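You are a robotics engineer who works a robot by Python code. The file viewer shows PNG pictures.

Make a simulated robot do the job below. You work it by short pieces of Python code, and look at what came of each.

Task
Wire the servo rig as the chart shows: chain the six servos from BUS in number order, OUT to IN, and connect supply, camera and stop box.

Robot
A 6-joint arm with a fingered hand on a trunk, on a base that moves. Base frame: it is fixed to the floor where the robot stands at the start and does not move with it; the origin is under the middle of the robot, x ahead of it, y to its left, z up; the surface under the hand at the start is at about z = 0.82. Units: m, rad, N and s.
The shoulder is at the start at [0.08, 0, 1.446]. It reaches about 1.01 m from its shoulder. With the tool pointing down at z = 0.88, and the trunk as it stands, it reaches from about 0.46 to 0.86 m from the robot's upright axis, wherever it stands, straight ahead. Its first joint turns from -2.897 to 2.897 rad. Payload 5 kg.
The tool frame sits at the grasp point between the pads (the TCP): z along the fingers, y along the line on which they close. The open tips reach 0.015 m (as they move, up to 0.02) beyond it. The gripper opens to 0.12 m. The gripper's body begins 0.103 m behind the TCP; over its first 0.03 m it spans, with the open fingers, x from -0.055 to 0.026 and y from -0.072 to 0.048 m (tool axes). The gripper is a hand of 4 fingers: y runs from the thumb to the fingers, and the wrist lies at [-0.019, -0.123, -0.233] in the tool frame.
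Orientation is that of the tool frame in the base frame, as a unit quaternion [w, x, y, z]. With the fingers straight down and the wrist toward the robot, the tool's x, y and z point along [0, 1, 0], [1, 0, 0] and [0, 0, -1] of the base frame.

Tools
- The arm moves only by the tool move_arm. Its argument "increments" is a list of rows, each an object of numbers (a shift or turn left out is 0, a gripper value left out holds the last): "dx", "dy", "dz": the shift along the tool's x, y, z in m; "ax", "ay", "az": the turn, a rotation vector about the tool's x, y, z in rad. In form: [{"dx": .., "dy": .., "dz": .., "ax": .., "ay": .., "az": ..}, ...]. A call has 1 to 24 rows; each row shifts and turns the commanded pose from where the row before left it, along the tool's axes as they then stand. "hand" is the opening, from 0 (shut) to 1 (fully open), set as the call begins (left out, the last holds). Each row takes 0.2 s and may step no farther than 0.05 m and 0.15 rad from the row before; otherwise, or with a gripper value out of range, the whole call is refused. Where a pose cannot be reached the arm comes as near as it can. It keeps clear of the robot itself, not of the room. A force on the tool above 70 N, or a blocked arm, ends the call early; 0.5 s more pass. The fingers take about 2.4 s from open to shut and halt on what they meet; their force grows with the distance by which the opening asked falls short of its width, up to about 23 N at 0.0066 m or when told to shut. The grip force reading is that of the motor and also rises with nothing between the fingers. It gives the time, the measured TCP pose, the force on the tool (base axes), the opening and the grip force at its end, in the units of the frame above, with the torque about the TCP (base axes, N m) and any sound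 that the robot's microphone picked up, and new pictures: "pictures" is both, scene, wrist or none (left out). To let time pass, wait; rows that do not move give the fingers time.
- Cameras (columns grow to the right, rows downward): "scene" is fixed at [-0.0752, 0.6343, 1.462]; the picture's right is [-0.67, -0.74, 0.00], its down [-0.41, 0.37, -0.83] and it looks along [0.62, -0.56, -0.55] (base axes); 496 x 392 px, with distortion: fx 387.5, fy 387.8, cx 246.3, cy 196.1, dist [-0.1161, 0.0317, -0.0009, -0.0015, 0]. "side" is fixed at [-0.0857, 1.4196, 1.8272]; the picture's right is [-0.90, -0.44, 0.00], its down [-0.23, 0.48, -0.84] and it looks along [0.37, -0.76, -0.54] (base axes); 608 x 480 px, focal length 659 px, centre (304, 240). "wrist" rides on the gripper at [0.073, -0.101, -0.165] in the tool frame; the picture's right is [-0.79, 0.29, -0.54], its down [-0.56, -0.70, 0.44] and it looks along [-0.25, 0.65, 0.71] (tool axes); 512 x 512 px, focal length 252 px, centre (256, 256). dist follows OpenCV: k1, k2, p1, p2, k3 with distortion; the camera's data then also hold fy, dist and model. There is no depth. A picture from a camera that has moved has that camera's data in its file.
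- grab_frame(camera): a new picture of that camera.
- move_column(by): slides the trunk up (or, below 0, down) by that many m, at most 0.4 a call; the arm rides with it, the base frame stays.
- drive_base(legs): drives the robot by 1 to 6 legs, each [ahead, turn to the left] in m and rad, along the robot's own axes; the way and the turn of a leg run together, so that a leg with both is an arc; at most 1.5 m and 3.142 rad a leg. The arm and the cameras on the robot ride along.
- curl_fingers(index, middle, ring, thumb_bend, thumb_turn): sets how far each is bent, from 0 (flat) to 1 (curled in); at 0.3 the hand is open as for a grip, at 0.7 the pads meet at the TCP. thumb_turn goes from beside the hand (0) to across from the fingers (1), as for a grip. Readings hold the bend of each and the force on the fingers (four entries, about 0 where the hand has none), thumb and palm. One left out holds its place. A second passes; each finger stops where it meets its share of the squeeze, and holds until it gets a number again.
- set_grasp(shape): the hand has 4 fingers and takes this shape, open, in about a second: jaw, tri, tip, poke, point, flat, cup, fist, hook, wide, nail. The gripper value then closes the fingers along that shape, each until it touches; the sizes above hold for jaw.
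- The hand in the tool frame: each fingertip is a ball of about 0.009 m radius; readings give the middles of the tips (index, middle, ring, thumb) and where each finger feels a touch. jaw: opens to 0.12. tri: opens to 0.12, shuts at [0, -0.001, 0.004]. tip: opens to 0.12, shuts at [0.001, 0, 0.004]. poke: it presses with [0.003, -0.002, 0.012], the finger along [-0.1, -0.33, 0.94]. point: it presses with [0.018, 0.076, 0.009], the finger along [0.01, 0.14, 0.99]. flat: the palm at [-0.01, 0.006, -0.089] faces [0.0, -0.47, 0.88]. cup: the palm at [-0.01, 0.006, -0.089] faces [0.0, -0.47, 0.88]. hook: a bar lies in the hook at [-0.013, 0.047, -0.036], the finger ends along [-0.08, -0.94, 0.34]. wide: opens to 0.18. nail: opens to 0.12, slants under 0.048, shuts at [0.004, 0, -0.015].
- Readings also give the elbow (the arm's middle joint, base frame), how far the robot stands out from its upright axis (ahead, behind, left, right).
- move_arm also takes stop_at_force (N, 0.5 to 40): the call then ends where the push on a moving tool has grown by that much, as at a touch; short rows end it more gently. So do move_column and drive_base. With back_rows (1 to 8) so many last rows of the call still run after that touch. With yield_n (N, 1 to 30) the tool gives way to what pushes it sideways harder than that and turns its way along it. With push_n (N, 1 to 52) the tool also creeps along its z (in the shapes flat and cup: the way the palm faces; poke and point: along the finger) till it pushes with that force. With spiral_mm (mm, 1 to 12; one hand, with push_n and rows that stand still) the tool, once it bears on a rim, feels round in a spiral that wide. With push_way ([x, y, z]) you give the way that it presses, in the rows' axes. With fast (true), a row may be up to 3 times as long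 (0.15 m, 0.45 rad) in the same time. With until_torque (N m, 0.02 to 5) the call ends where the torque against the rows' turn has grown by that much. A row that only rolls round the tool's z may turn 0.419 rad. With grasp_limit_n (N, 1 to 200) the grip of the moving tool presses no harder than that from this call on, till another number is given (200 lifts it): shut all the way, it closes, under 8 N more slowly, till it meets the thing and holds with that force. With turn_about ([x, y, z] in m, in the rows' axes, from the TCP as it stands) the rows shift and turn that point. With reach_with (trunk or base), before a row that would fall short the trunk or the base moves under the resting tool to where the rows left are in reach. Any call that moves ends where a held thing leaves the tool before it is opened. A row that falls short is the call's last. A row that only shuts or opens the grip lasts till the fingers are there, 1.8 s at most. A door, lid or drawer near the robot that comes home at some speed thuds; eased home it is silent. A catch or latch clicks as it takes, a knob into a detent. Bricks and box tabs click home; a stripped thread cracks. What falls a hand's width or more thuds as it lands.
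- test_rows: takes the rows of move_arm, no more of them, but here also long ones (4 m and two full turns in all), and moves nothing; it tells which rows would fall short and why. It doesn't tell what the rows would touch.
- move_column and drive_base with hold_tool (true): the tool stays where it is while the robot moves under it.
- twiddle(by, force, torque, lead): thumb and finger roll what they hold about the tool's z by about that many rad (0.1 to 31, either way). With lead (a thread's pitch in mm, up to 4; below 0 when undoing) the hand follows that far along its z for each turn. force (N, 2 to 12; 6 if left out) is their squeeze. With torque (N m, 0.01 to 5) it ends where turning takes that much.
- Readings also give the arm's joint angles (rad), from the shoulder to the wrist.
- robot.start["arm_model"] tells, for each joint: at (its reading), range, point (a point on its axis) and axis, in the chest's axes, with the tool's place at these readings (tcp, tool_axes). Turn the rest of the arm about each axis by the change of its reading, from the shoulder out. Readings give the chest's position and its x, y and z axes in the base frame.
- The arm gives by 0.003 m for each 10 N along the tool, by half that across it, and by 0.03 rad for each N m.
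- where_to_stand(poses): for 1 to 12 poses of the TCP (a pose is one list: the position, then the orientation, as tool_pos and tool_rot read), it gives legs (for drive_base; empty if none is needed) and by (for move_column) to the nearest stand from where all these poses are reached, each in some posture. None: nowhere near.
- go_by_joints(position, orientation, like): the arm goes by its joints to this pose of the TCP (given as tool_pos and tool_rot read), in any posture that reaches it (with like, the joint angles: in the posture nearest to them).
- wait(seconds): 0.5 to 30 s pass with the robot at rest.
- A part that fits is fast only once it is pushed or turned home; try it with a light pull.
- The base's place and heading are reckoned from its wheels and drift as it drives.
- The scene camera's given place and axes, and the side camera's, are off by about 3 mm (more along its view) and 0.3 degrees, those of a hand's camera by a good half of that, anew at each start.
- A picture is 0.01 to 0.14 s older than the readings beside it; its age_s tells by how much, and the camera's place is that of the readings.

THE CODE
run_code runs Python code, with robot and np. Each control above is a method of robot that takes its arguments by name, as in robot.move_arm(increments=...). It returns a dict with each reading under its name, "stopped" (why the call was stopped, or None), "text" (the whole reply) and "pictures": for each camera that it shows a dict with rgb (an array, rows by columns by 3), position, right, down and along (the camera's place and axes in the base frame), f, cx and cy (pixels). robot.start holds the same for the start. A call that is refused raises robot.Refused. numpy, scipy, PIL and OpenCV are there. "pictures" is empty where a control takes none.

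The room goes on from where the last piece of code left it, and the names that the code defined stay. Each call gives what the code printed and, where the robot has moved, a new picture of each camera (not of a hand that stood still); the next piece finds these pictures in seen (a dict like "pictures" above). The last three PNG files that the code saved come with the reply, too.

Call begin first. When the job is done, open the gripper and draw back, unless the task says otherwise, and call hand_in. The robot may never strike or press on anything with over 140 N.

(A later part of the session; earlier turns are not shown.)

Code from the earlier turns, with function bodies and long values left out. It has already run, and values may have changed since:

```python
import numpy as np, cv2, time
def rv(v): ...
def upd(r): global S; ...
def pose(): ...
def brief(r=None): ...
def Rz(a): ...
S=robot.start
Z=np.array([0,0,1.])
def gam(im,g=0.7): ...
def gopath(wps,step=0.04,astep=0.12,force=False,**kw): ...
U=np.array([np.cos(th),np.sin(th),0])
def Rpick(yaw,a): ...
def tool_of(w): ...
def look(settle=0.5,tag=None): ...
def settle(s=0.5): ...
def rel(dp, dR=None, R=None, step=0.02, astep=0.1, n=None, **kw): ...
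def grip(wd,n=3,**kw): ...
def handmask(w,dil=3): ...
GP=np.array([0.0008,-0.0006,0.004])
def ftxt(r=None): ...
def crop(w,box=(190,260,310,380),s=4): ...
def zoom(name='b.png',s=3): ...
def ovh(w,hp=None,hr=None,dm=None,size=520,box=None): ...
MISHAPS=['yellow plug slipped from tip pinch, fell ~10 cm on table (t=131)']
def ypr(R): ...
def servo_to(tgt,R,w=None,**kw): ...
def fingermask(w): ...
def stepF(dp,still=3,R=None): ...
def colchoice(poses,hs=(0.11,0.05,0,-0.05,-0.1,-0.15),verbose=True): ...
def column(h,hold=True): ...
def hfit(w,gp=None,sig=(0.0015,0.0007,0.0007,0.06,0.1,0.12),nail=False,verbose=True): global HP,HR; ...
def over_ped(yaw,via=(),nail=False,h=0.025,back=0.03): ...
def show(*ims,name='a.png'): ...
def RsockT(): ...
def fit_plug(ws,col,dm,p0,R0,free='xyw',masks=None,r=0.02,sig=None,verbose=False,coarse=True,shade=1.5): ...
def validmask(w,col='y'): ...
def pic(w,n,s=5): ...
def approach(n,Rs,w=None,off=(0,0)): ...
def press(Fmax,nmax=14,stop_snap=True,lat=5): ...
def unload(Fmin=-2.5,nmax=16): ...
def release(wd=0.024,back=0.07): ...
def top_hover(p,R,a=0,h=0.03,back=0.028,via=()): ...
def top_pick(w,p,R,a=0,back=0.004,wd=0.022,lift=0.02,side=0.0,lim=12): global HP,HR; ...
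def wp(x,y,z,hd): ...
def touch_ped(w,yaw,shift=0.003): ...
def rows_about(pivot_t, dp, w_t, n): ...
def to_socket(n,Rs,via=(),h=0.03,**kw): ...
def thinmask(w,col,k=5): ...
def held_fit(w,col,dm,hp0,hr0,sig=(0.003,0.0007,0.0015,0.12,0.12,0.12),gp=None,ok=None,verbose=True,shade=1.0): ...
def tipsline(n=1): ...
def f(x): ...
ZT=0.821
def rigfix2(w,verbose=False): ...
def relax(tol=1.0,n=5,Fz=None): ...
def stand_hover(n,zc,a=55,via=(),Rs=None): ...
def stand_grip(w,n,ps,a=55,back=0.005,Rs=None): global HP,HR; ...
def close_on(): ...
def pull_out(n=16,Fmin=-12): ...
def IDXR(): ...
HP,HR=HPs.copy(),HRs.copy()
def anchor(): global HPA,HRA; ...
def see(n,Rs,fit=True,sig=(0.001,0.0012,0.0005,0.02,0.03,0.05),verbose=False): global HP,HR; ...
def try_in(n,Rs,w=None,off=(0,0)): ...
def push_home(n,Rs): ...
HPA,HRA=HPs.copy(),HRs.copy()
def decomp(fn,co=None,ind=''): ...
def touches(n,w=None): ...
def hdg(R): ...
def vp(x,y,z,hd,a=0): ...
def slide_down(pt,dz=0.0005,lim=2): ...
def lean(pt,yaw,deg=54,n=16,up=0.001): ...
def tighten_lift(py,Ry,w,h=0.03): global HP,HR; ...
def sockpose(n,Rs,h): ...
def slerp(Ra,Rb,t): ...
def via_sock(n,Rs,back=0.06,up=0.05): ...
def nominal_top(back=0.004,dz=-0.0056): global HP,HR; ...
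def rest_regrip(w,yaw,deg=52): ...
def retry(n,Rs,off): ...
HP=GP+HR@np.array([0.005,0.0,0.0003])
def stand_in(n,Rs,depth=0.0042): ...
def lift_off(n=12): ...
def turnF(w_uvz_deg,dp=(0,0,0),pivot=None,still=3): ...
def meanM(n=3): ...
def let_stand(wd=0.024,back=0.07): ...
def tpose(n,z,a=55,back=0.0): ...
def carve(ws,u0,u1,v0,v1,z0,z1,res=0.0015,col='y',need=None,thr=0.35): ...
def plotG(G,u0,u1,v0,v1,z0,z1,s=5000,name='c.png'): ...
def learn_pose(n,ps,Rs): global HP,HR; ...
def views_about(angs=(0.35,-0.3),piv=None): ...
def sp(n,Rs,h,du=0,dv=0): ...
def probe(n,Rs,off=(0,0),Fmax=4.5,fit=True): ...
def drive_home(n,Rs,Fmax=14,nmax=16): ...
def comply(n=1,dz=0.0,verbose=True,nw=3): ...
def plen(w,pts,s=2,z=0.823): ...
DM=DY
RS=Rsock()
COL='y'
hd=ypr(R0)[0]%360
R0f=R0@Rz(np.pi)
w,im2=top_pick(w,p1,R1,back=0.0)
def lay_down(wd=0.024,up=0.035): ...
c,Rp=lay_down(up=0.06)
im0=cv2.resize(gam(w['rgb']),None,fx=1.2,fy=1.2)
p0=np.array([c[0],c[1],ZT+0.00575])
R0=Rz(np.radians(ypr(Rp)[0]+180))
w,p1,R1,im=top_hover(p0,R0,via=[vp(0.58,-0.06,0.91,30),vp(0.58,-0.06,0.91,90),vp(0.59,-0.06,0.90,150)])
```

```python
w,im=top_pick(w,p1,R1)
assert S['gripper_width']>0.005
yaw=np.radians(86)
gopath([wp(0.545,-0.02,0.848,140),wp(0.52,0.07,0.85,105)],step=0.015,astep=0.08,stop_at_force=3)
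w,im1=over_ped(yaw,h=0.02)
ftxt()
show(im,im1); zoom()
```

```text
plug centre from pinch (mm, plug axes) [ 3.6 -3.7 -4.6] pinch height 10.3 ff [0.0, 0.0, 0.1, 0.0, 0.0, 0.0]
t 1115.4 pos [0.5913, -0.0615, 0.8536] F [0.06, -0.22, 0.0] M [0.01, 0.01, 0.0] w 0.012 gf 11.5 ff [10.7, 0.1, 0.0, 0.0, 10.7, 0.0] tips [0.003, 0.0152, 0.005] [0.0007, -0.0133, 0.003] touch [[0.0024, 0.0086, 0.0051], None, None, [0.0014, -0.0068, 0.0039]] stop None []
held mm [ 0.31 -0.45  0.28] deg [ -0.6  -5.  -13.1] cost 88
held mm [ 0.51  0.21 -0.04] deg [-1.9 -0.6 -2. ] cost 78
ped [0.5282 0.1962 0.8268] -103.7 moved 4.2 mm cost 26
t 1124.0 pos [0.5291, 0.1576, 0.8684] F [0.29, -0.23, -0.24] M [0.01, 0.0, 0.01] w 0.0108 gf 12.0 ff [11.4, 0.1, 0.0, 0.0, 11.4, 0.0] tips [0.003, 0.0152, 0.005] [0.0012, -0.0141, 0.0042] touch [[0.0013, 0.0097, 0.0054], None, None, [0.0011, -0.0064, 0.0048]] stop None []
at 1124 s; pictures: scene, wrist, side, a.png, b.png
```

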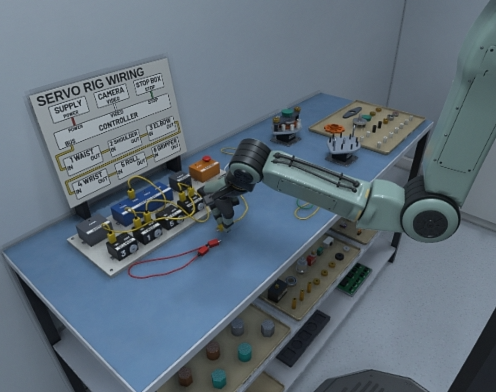

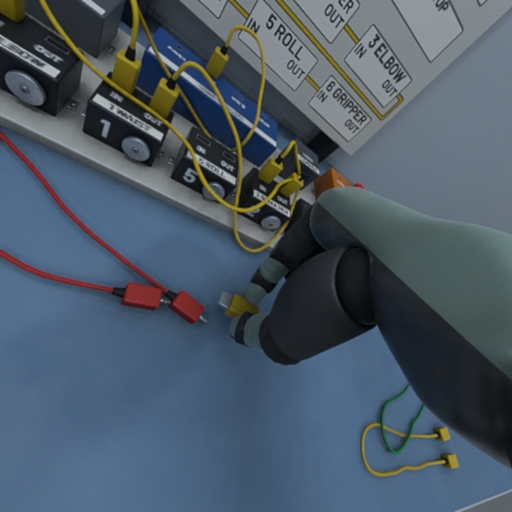

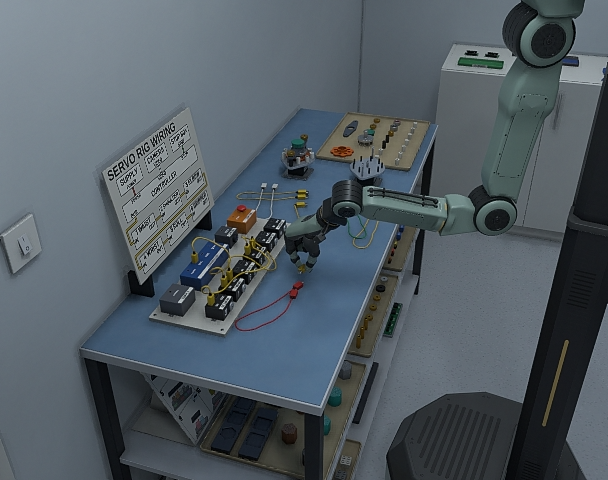

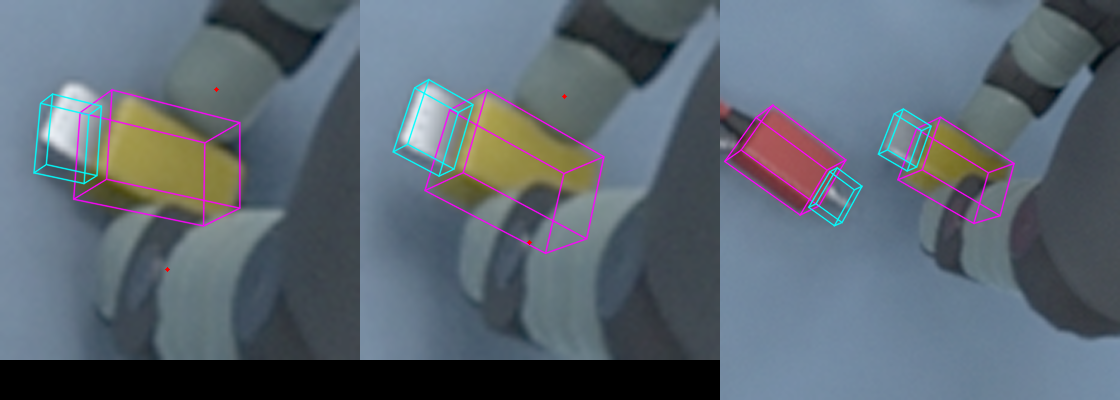

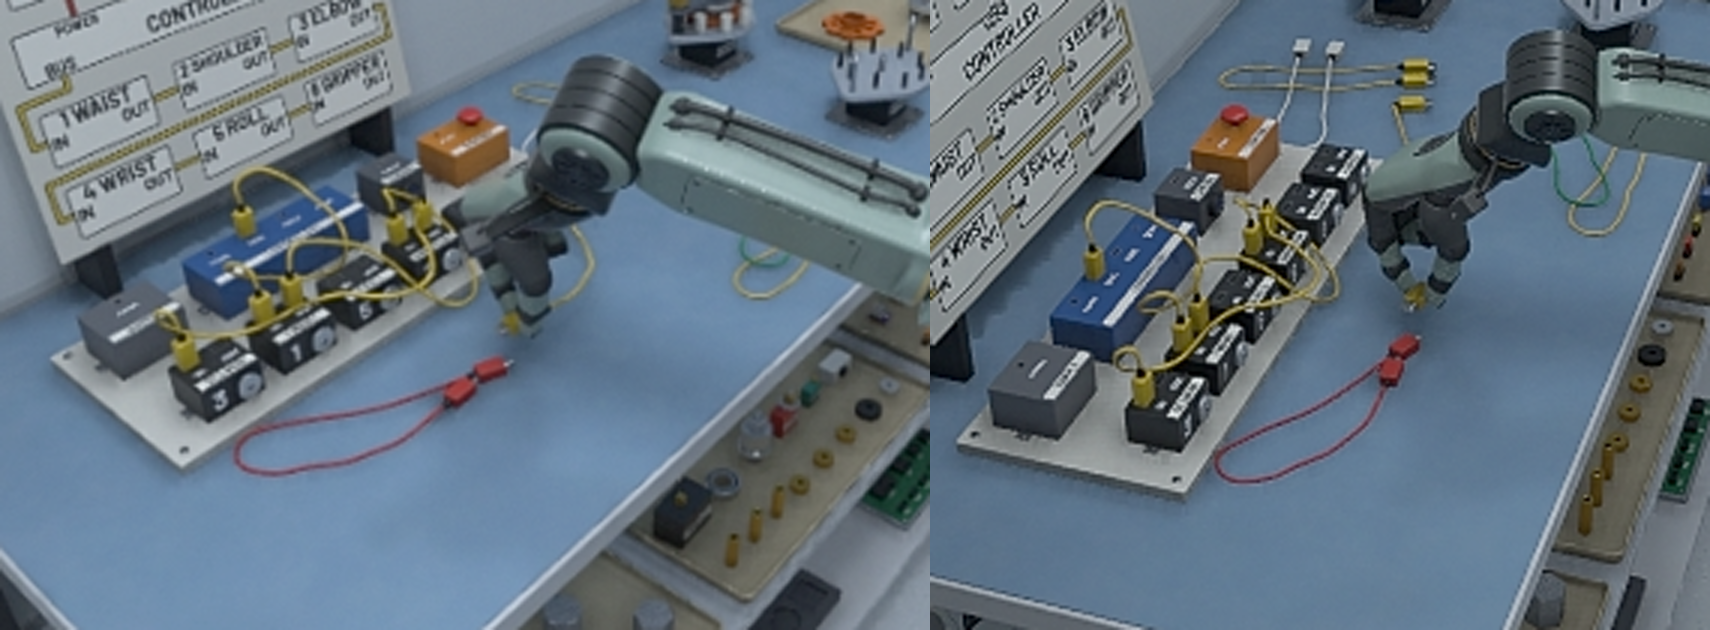

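```python
def top_pick(w,p,R,a=0,back=0.004,wd=0.022,lift=0.02,lim=12):
    global HP,HR
    grip(wd,2); yaw_=np.arctan2(R[1,0],R[0,0]); Rp=Rpick(yaw_,np.radians(a)); d=Rz(yaw_)[:,0]
    tg=lambda p_,h: np.array([p_[0],p_[1],ZT+h])-d*back-Rp@GP
    servo_to(tg(p,0.026),Rp,w,step=0.01); w=look()
    servo_to(tg(p,0.017),Rp,w,step=0.004,stop_at_force=3); w=look()
    p2,R2,c=fit_plug([w],COL,DM,p,R,free='xy',masks=[fingermask(w)],coarse=False)
    dd=np.linalg.norm(p2-p); print('refit moved %.1f cost %.0f'%(dd*1000,c))
    if dd<0.003: p=p2
    servo_to(tg(p,0.016),Rp,w,step=0.004); settle()
    rel([0,0,-0.01],step=0.0015,stop_at_force=4); w=look()
    pt_,Rt=tool_of(w); HP=Rt.T@(p-pt_); HR=Rt.T@R
    print('plug centre from pinch',((HR.T@(HP-GP))*1000).round(1),'pinch height %.1f'%(((pt_+Rt@GP)[2]-ZT)*1000),'ff',S['finger forces'])
    im0=ovh(w,dm=DM,size=360,box=(210,275,285,350))
    upd(robot.move_arm(increments=[{}]*8,hand=0,grasp_limit_n=lim,push_n=4))
    rel([0,0,lift],step=0.004); w=look(); ftxt()
    off=HR.T@(HP-GP); HP=GP+HR@np.array([off[0],-0.0003,off[2]])
    hfit(w,sig=(0.001,0.0007,0.0005,0.04,0.06,0.06))
    return w,np.hstack([im0,ovh(w,dm=DM,size=360,box=(210,275,285,350))])
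nominal_top(0.004,-0.0048); w=look(); hfit(w,sig=(0.001,0.0007,0.0005,0.04,0.06,0.06))
w,im=rest_regrip(w,yaw); show(im)
```

```text
held mm [-0.01 -0.36 -0.09] deg [-0.4 -0.2  0.9] cost 81
set down at [0.5 0.2 0. ] [11.4, 0.0, 0.1, 0.0, 11.5, 0.0]
slide 1.3/4.3 2.5/3.5 1.1/3.1 1.2/2.5 1.2/1.3 pinch over centre 0.8 [1.4, 0.0, 0.1, 0.0, 1.4, 0.1]
t 1139.5 pos [0.5281, 0.1909, 0.8405] F [0.11, 0.15, 0.55] M [0.0, 0.03, -0.02] w 0.0141 gf 1.7 ff [1.1, 0.0, 0.1, 0.0, 1.3, 0.1] tips [0.0024, 0.0147, 0.0038] [-0.0001, -0.0146, 0.003] touch [[0.002, 0.0091, 0.0042], None, None, [0.0008, -0.0069, 0.0028]] stop None []
on rest [0.5294 0.1983 0.8388] [89.9 -6.7  0. ] cost 41
centre from pinch [ 4.  -1.1 -0.2]
held mm [-0.08 -1.19  0.42] deg [-2.9  0.1  1.3] cost 87
a_rel 44.6 gf 13.6
t 1142.6 pos [0.5274, 0.1917, 0.87] F [-0.21, -0.4, 0.06] M [-0.01, 0.0, 0.08] w 0.0102 gf 13.6 ff [12.1, 0.0, 0.0, 0.0, 12.2, 0.1] tips [0.0031, 0.0136, 0.0041] [0.0002, -0.0118, 0.0025] touch [[0.0015, 0.01, 0.0036], None, None, [0.0009, -0.0064, 0.0027]] stop None []
at 1143 s; pictures: scene, wrist, side, a.png
```

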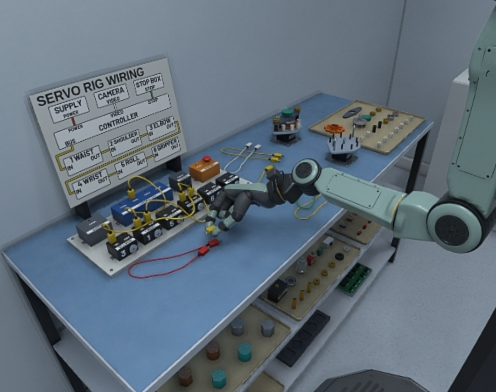

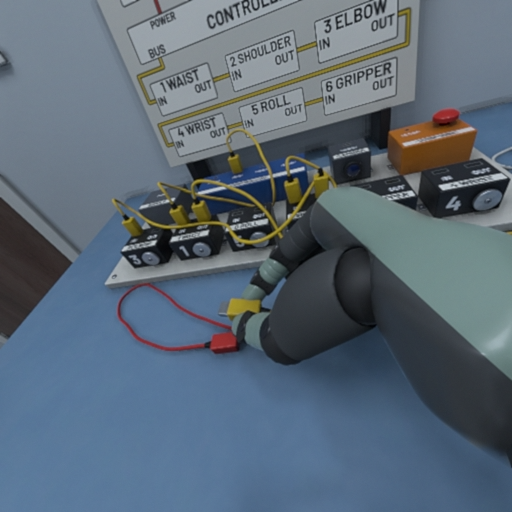

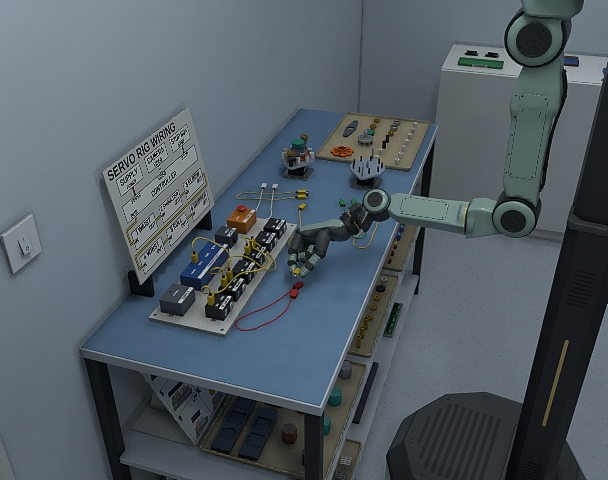

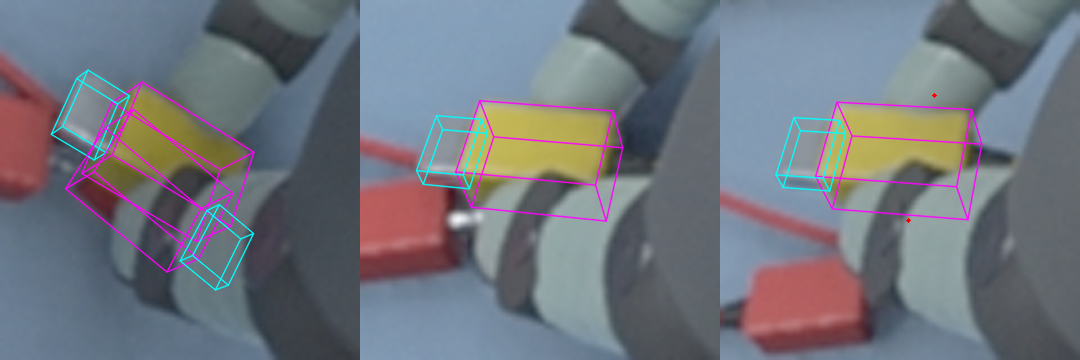

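```python
w=to_socket('4IN',RS,via_sock('4IN',RS,back=0.06,up=0.06)); 
w,t,F,im=try_in('4IN',RS,w); ftxt(); print(*[x_.round(3) for x_ in meanM()]); show(im)
```

```text
rigfix [('6IN', 0.8), ('6OUT', 0.85), ('4OUT', 0.79)] [-0.19 -0.67 -0.48] 0.08
held mm [ 0.32 -0.2  -0.04] deg [ 0.5 -2.2 -2.6] cost 72
tip-socket uvz mm [-0.4   0.75 12.21] tilt about u,v,z deg [ 2.9  2.1 -0.4]
tip-socket uvz mm [-0.5  -0.14  4.05] tilt about u,v,z deg [-0.7 -0.9  0.5]
tip-socket uvz mm [0.63 0.75 3.31] tilt about u,v,z deg [-0.6 -1.   0.6]
tip-socket uvz mm [-0.56 -0.74  3.08] tilt about u,v,z deg [-0.6 -0.9  0.6]
press 2.3/95.9 2.9/93.4 1.9/95.0 3.4/92.3 3.5/91.3 3.6/91.2 4.4/90.1 3.7/89.8 4.4/89.8 4.3/88.3 4.2/87.4 3.6/86.9 3.5/86.3 3.9/85.3 F [-1.  -0.8  3.9]
tip-socket uvz mm [ 5.3  -8.55 -9.09] tilt about u,v,z deg [-12.4  -8.    0.9]
t 1173.1 pos [0.7063, 0.0184, 0.8829] F [-0.23, -0.83, 2.64] M [-0.05, 0.08, -0.05] w 0.0081 gf 14.0 ff [13.6, 0.0, 0.1, 0.0, 13.6, 0.0] tips [0.0022, 0.0148, 0.0046] [0.0022, -0.0137, 0.0046] touch [[0.0019, 0.0077, 0.0047], None, None, [0.0028, -0.0081, 0.0041]] stop None []
[-0.081  0.051  0.04 ] [-0.004 -0.001  0.003]
at 1176 s; pictures: scene, wrist, side, a.png
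```

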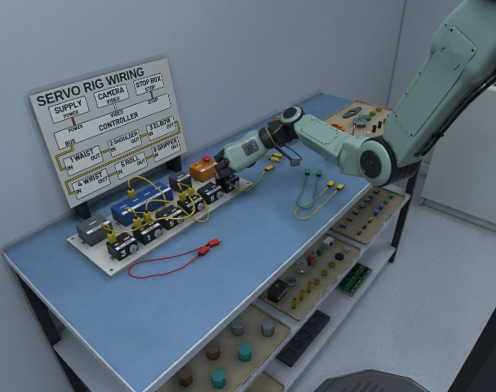

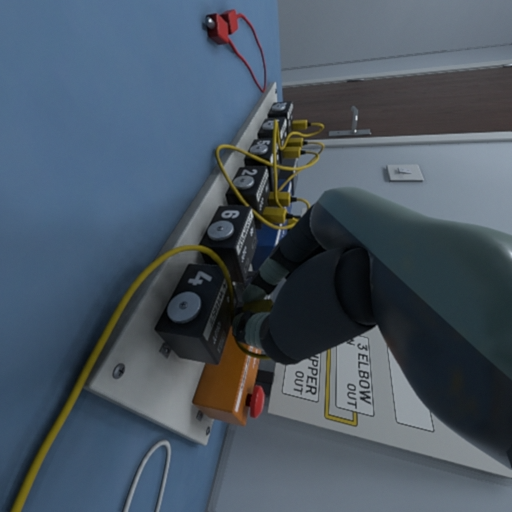

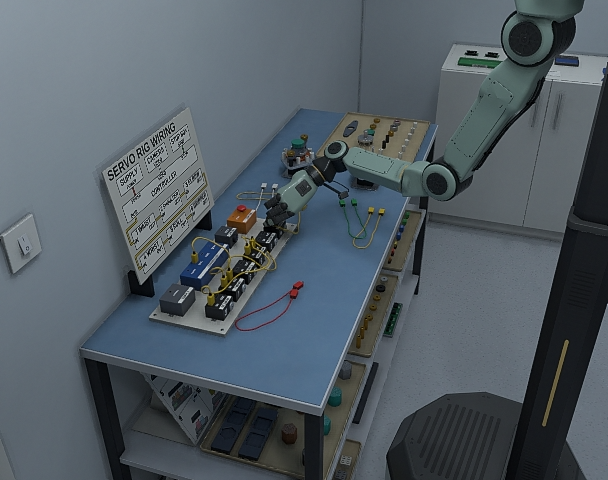

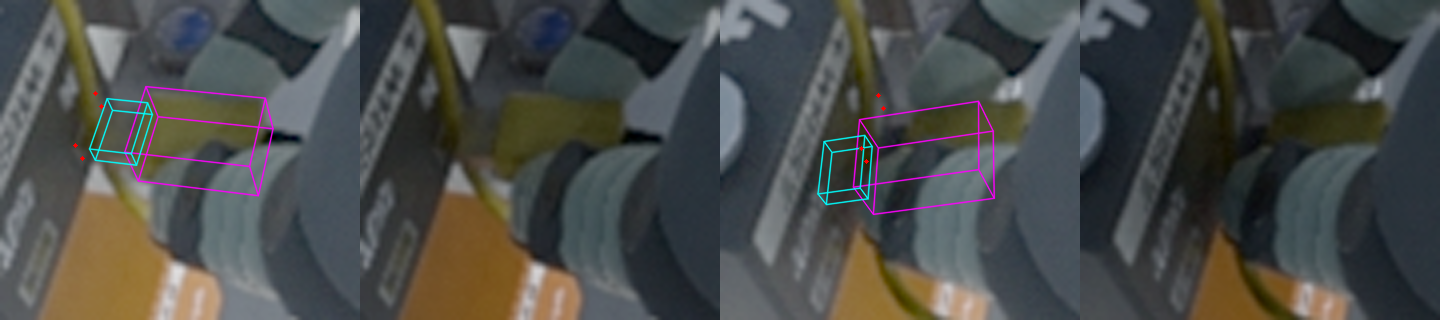

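```python
MISHAPS.append('blade pressed on its own cord at 4IN (~4 N), plug slid in fingers')
w=look(); im0=crop(w,(195,265,295,365),5)
rel([0,0,0.02],step=0.003,stop_at_force=3); w=look(); ftxt()
HP=HPA.copy(); HR=HRA.copy()
show(im0,crop(w,(195,265,295,365),5),ovh(w,dm=DM,size=500,box=(195,265,295,365)))
```

```text
t 1183.4 pos [0.7064, 0.0196, 0.9032] F [0.0, 0.05, -0.08] M [0.01, 0.02, 0.01] w 0.0089 gf 14.0 ff [13.5, 0.0, 0.0, 0.1, 13.6, 0.0] tips [0.0022, 0.0148, 0.0046] [0.0003, -0.0127, 0.003] touch [[0.0023, 0.0072, 0.0038], None, None, [0.0001, -0.0082, 0.0043]] stop None []
at 1184 s; pictures: scene, wrist, side, a.png
```

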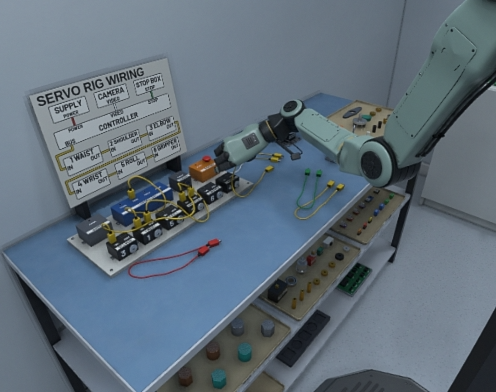

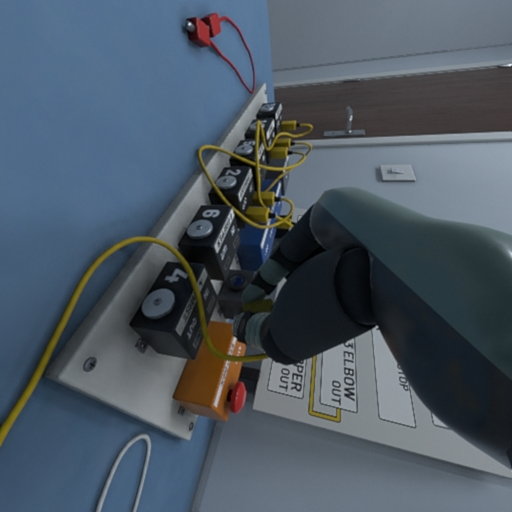

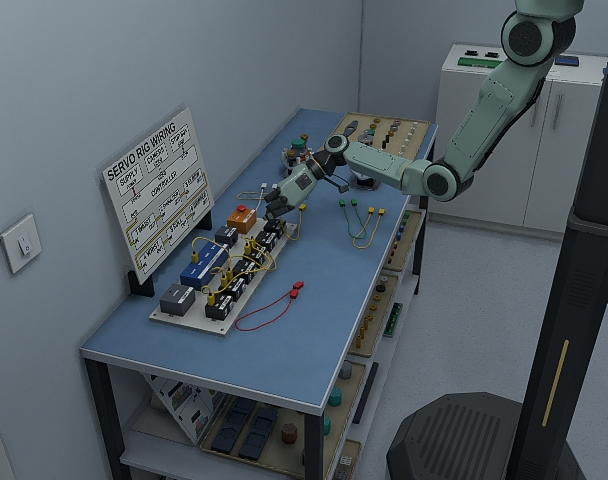

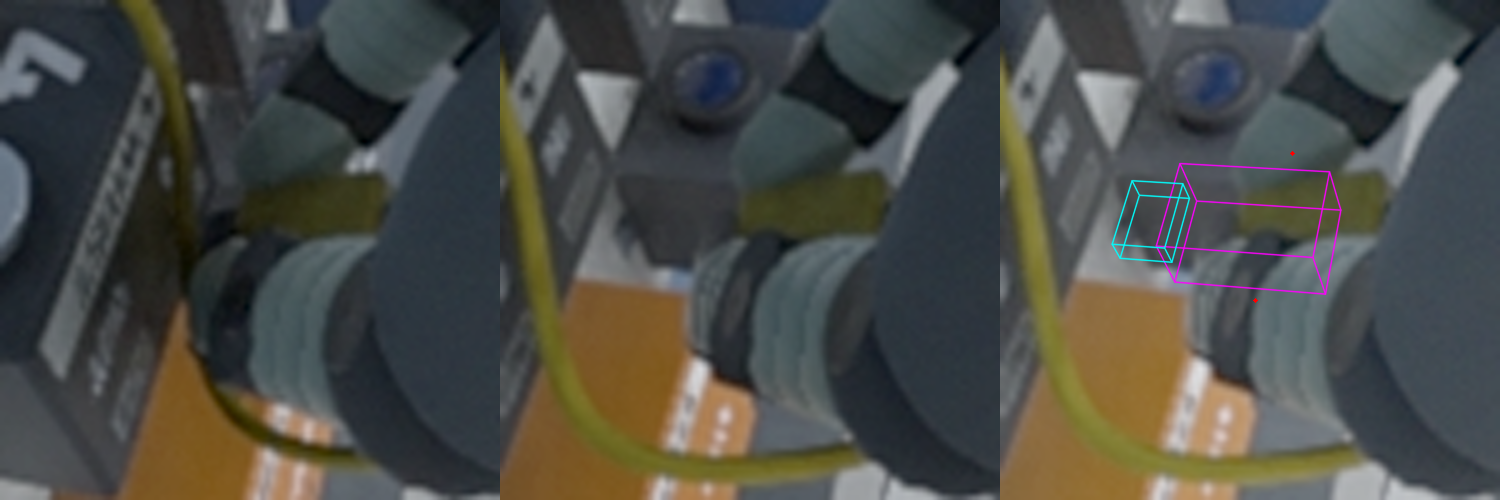

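```python
p,R=pose()
gopath([(p+Z*0.03-U*0.05,R),vp(0.57,0.02,0.9,140,20),vp(0.55,0.04,0.865,110,35)],step=0.015,astep=0.08,stop_at_force=3)
w=look(); ftxt()
best=None
for dx in (-0.006,-0.01):
    for pit in (-25,0,25):
        hp0=HPA+HRA[:,0]*dx; hr0=HRA@rv([0,np.radians(pit),0])
        p,R=tool_of(w)
        pp,RR,c=fit_plug([w],COL,DM,p+R@hp0,R@hr0,free='xyzwp',masks=[fingermask(w)|(handmask(w)>0)],coarse=False)
        hp=R.T@(pp-p); hr=R.T@RR
        print(dx,pit,(hr.T@(hp-GP)*1000).round(1),'a_rel %.0f'%np.degrees(np.arctan2(hr[2,0],hr[0,0])),round(c))
show(crop(w,(195,265,295,365),6))
```

```text
t 1197.4 pos [0.5519, 0.0377, 0.8672] F [-0.16, 0.04, -0.29] M [0.0, 0.02, -0.02] w 0.0089 gf 13.5 ff [13.5, 0.0, 0.1, 0.0, 13.7, 0.1] tips [0.0022, 0.0148, 0.0046] [-0.0011, -0.0133, 0.0031] touch [[0.0009, 0.0078, 0.0047], None, None, [-0.0002, -0.0086, 0.0033]] stop None []
-0.006 -25 [-2.2 -0.9  1.1] a_rel 19 0
-0.006 0 [-3.2 -0.5 -0.6] a_rel 46 0
-0.006 25 [-2.  -0.8 -0.8] a_rel 70 0
-0.01 -25 [-5.4 -0.9  2.7] a_rel 19 0
-0.01 0 [-6.1 -0.9  0.2] a_rel 45 0
-0.01 25 [-5.6 -0.9 -2.4] a_rel 70 0
at 1198 s; pictures: scene, wrist, side, a.png
```

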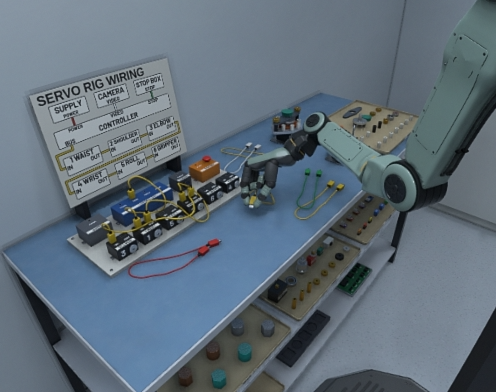

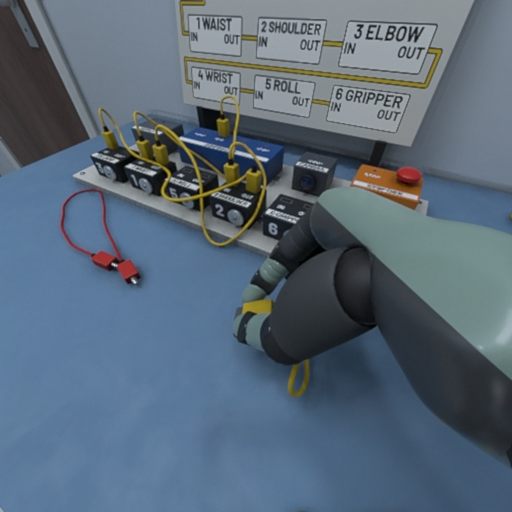

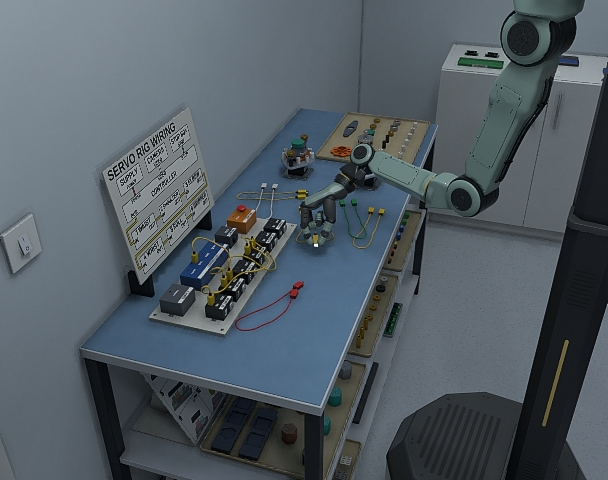

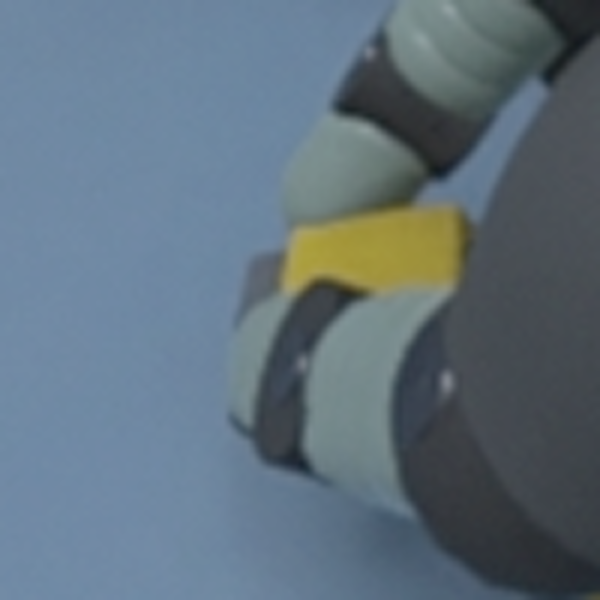

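```python
gopath([vp(0.535,0.085,0.855,100,42)],step=0.01,stop_at_force=3)
settle(); rel([0,0,-0.025],step=0.002,stop_at_force=1.5); ftxt()
upd(robot.move_arm(increments=[{}]*4,hand=0,grasp_limit_n=2))
for i in range(10):
    F=stepF([0,0,-0.001]); p,R=pose(); hh=(p+R@GP)[2]-ZT
    if F[2]>3 or hh<0.0095: break
print(F,hh); w=look(); im0=crop(w,(195,265,295,365),4)
grip(0.026,4); rel([0,0,0.03],step=0.005,stop_at_force=3)
p,R=pose(); gopath([vp(0.54,0.06,0.865,100,0)],step=0.015)
w=look(); show(im0,cv2.resize(gam(w['rgb']),None,fx=1.5,fy=1.5))
```

```text
t 1207.8 pos [0.5383, 0.0811, 0.8362] F [-0.3, 0.6, -0.2] M [-0.04, 0.02, -0.03] w 0.0091 gf 14.0 ff [13.8, 0.1, 0.0, 0.1, 14.1, 0.0] tips [0.0022, 0.0148, 0.0046] [-0.0011, -0.0133, 0.0031] touch [[0.0009, 0.008, 0.0036], None, None, [0.0002, -0.0079, 0.0037]] stop stopped in row 13: the force on the tool changed by as much as was asked; the commanded pose now lies on the row's line, as far along as the tool got []
[-0.531  -0.2022  4.68  ] 0.011691983629609881
at 1220 s; pictures: scene, wrist, side, a.png
```

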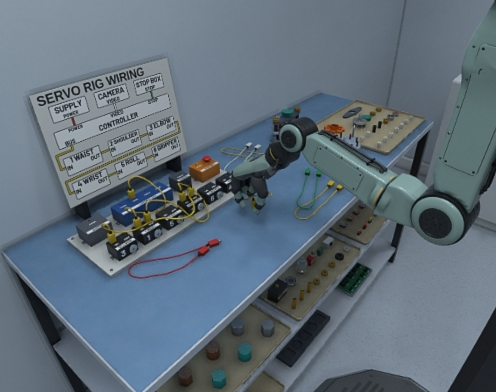

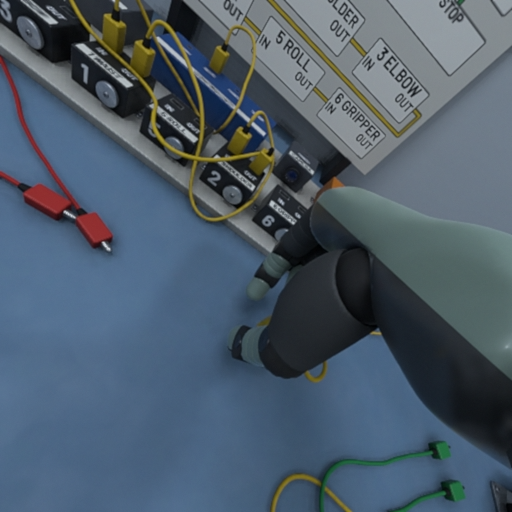

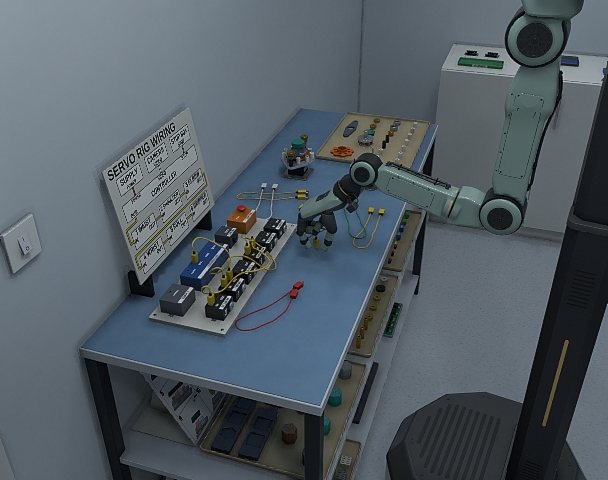

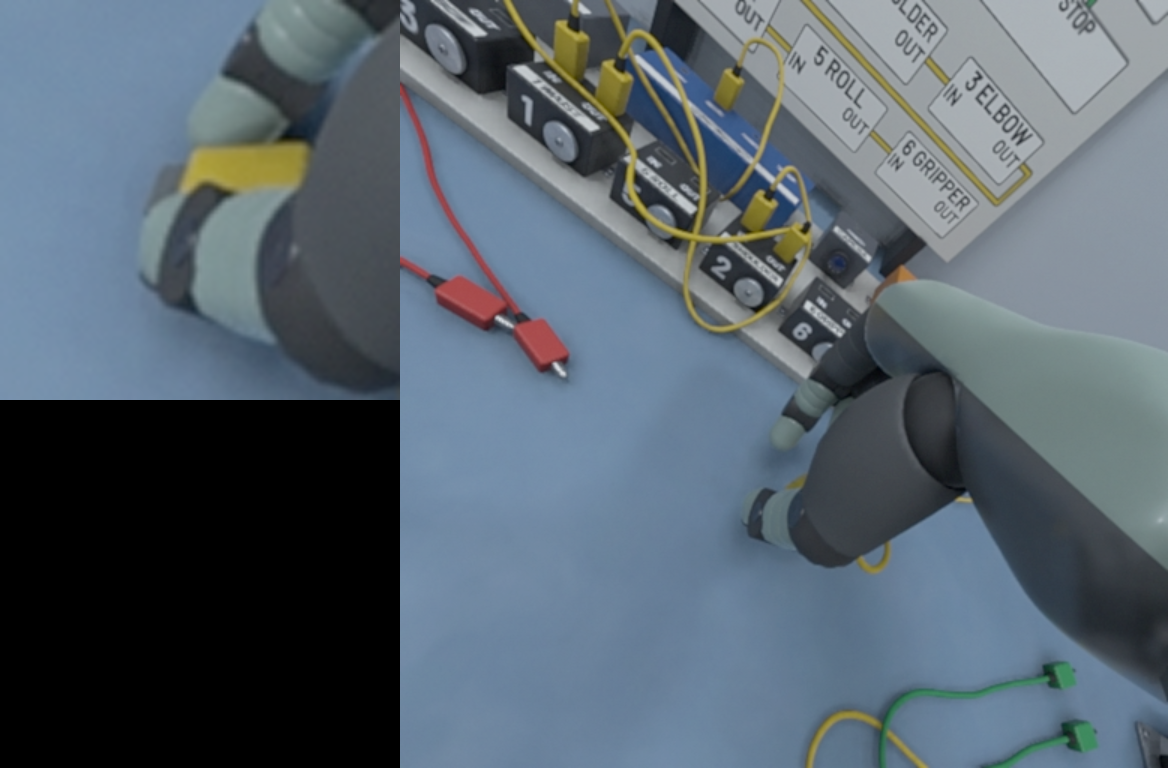

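```python
gopath([vp(0.54,0.06,0.90,100,0),vp(0.54,-0.03,0.90,100,0)],step=0.015)
w=look(); show(cv2.resize(gam(w['rgb']),None,fx=2,fy=2,interpolation=cv2.INTER_CUBIC)); zoom()
```

```text
at 1223 s; pictures: scene, wrist, side, a.png, b.png
```

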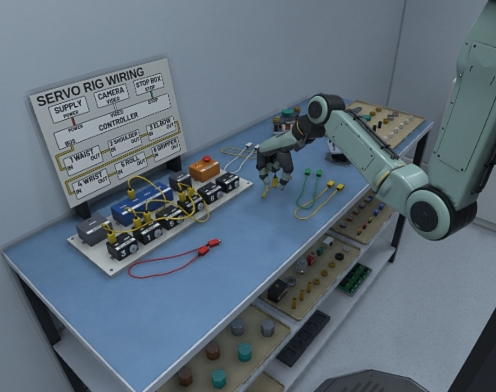

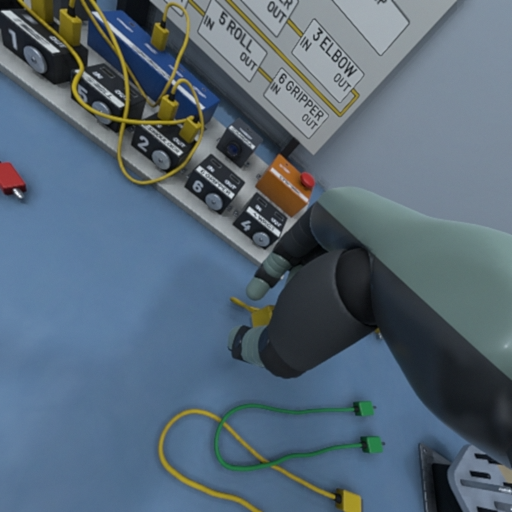

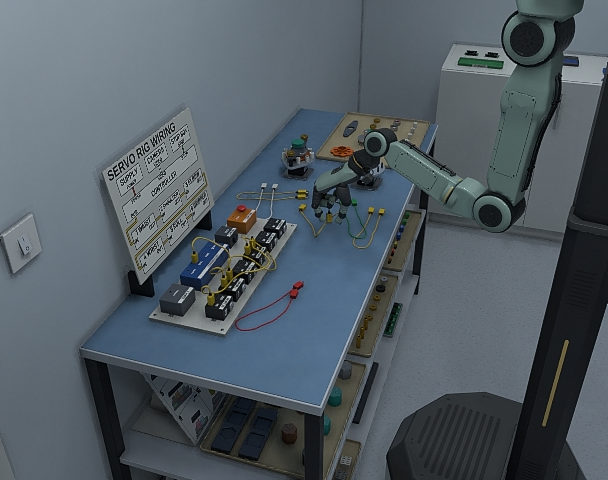

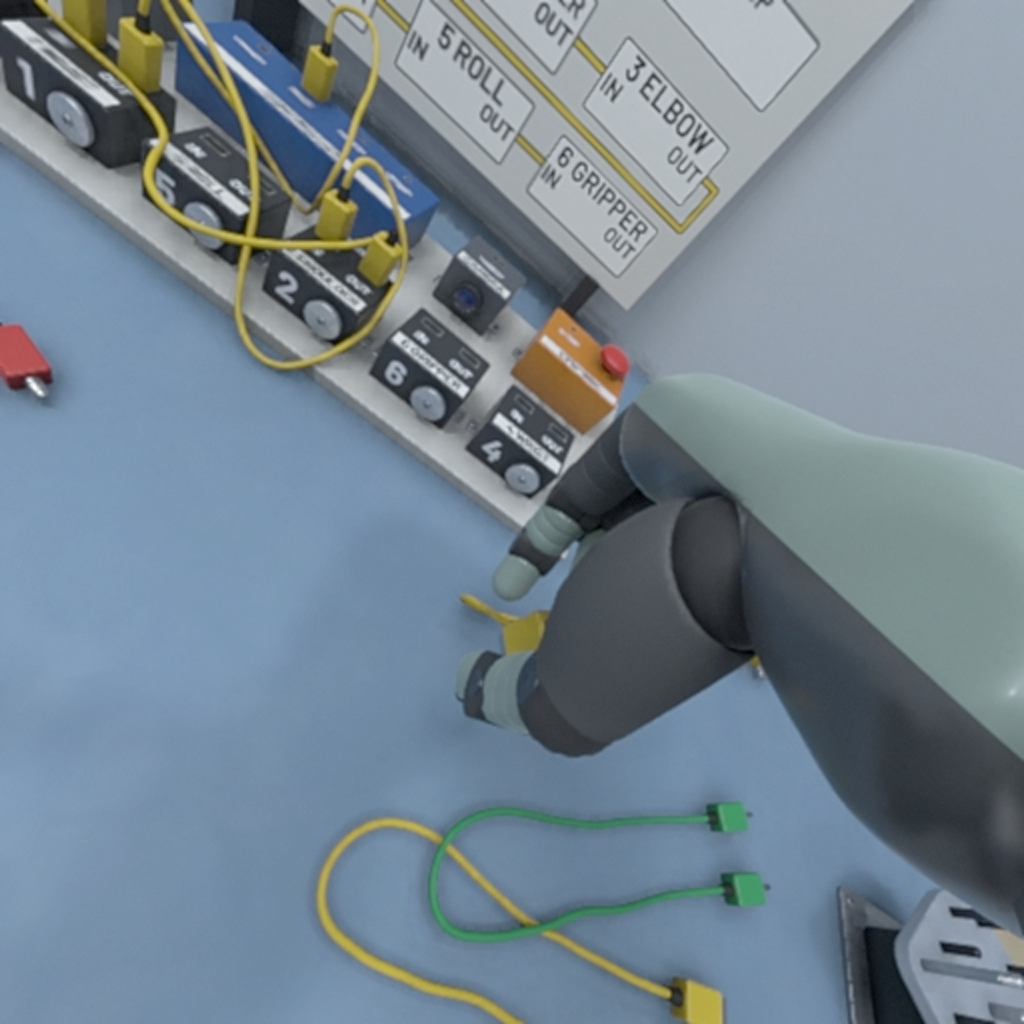

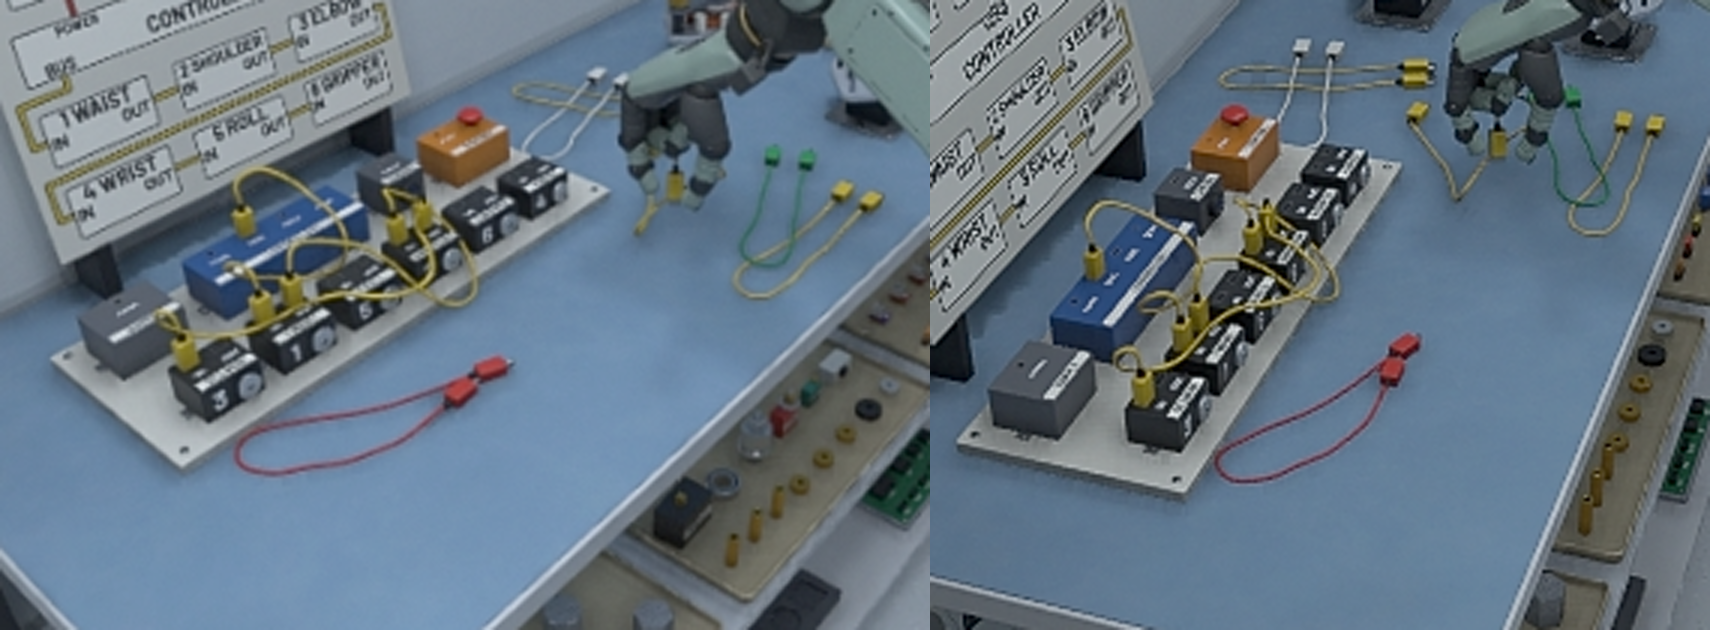

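```python
MISHAPS.append('cord hooked on curled fingers, plug lifted by cord, laid down again')
gopath([vp(0.55,0.03,0.875,100,0),vp(0.55,0.03,0.852,100,0),vp(0.553,0.015,0.845,100,0)],step=0.006,stop_at_force=2.5)
w=look(); im0=crop(w,(170,250,330,410),3)
r=upd(robot.curl_fingers(middle=0.4,ring=0.4)); ftxt(); print(S['fingertips'],S['bend'])
w=look(); show(im0,crop(w,(170,250,330,410),3)); zoom()
```

```text
t 1230.0 pos [0.5552, 0.013, 0.8475] F [-0.16, -0.19, 0.09] M [0.02, -0.02, 0.03] w 0.031 gf 0.0 ff [0.0, 0.0, 0.1, 0.1, 0.0, 0.0] tips [0.0005, 0.0225, 0.0052] [-0.0012, -0.0231, 0.0031] touch None stop None []
[[0.0005, 0.0225, 0.0052], [-0.0114, -0.0032, -0.0531], [-0.0328, -0.0091, -0.0628], [-0.0012, -0.0231, 0.0031]] [0.6, 0.91, 0.94, 0.61, 1.0]
at 1230 s; pictures: scene, wrist, side, a.png, b.png
```

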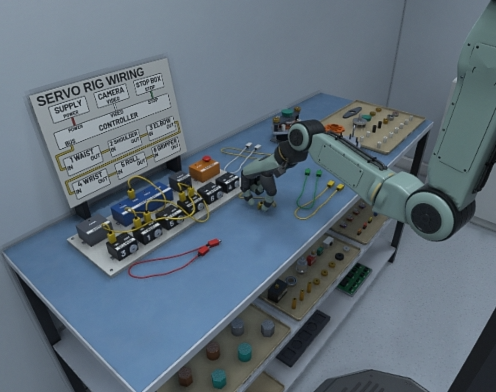

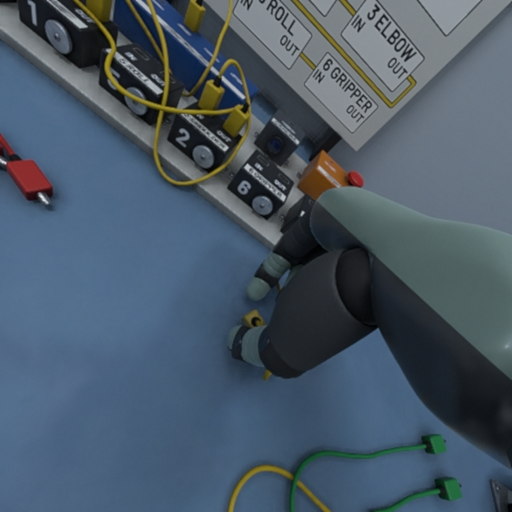

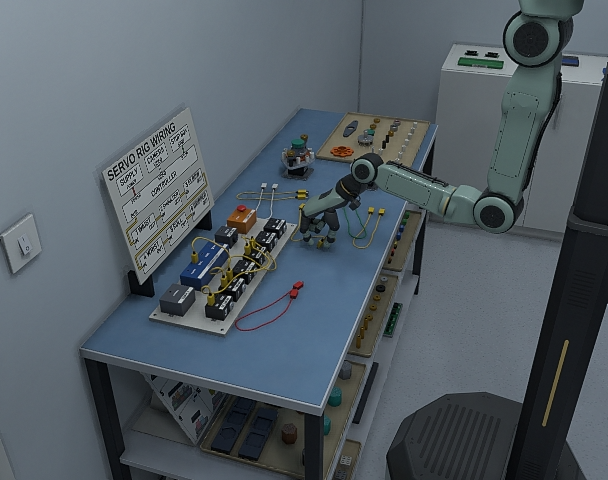

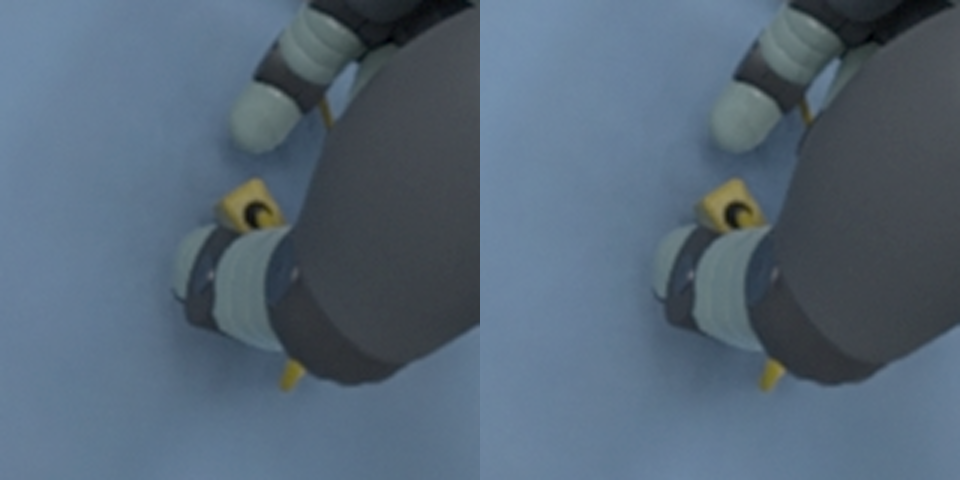

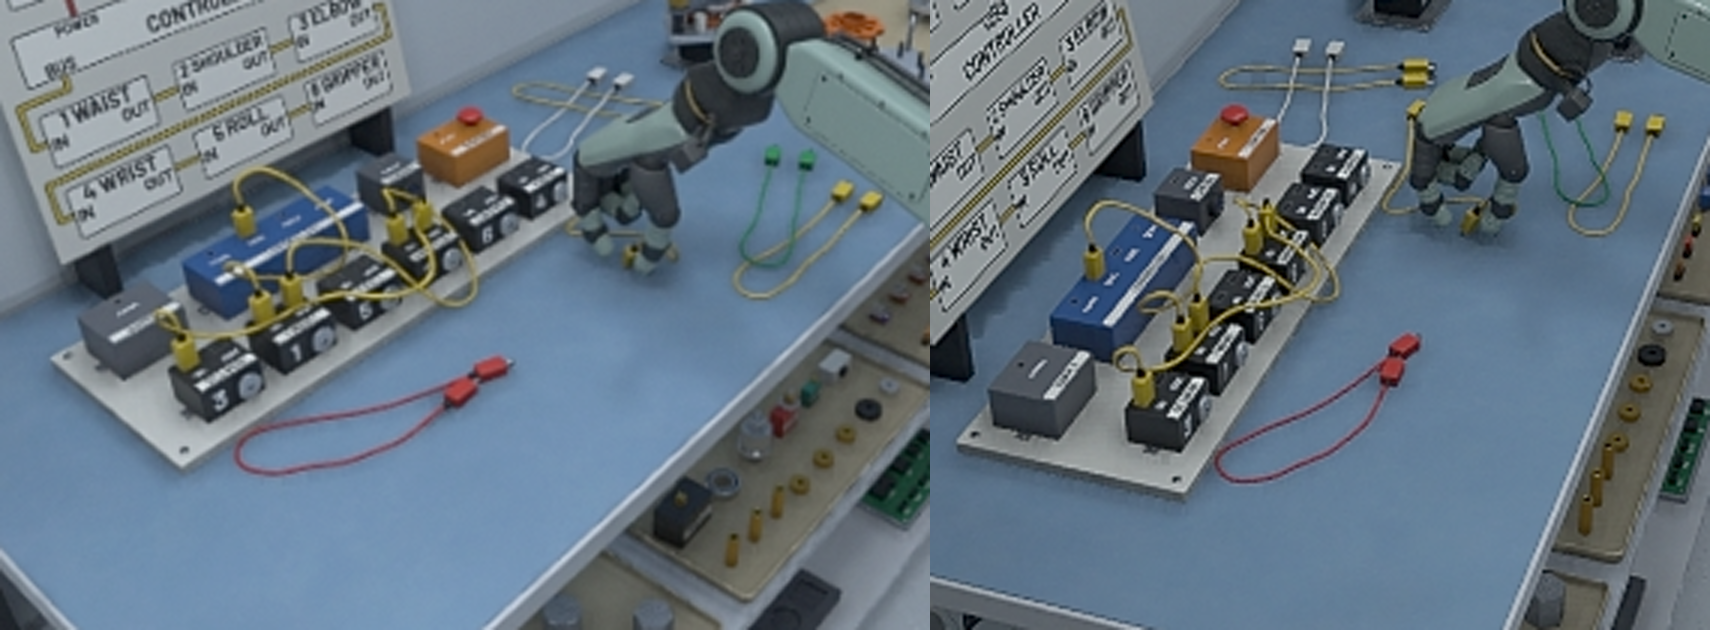

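```python
gopath([vp(0.551,0.02,0.862,100,0)],step=0.004,stop_at_force=2.5)
print(S['bend']); w=look(); im0=crop(w,(170,250,330,410),3)
gopath([vp(0.551,0.02,0.90,100,0)],step=0.006,stop_at_force=2.5)
print(S['bend']); w=look(); show(im0,crop(w,(170,250,330,410),3)); zoom()
```

```text
[0.6, 0.89, 0.91, 0.61, 1.0]
[0.6, 0.85, 0.88, 0.61, 1.0]
at 1235 s; pictures: scene, wrist, side, a.png, b.png
```

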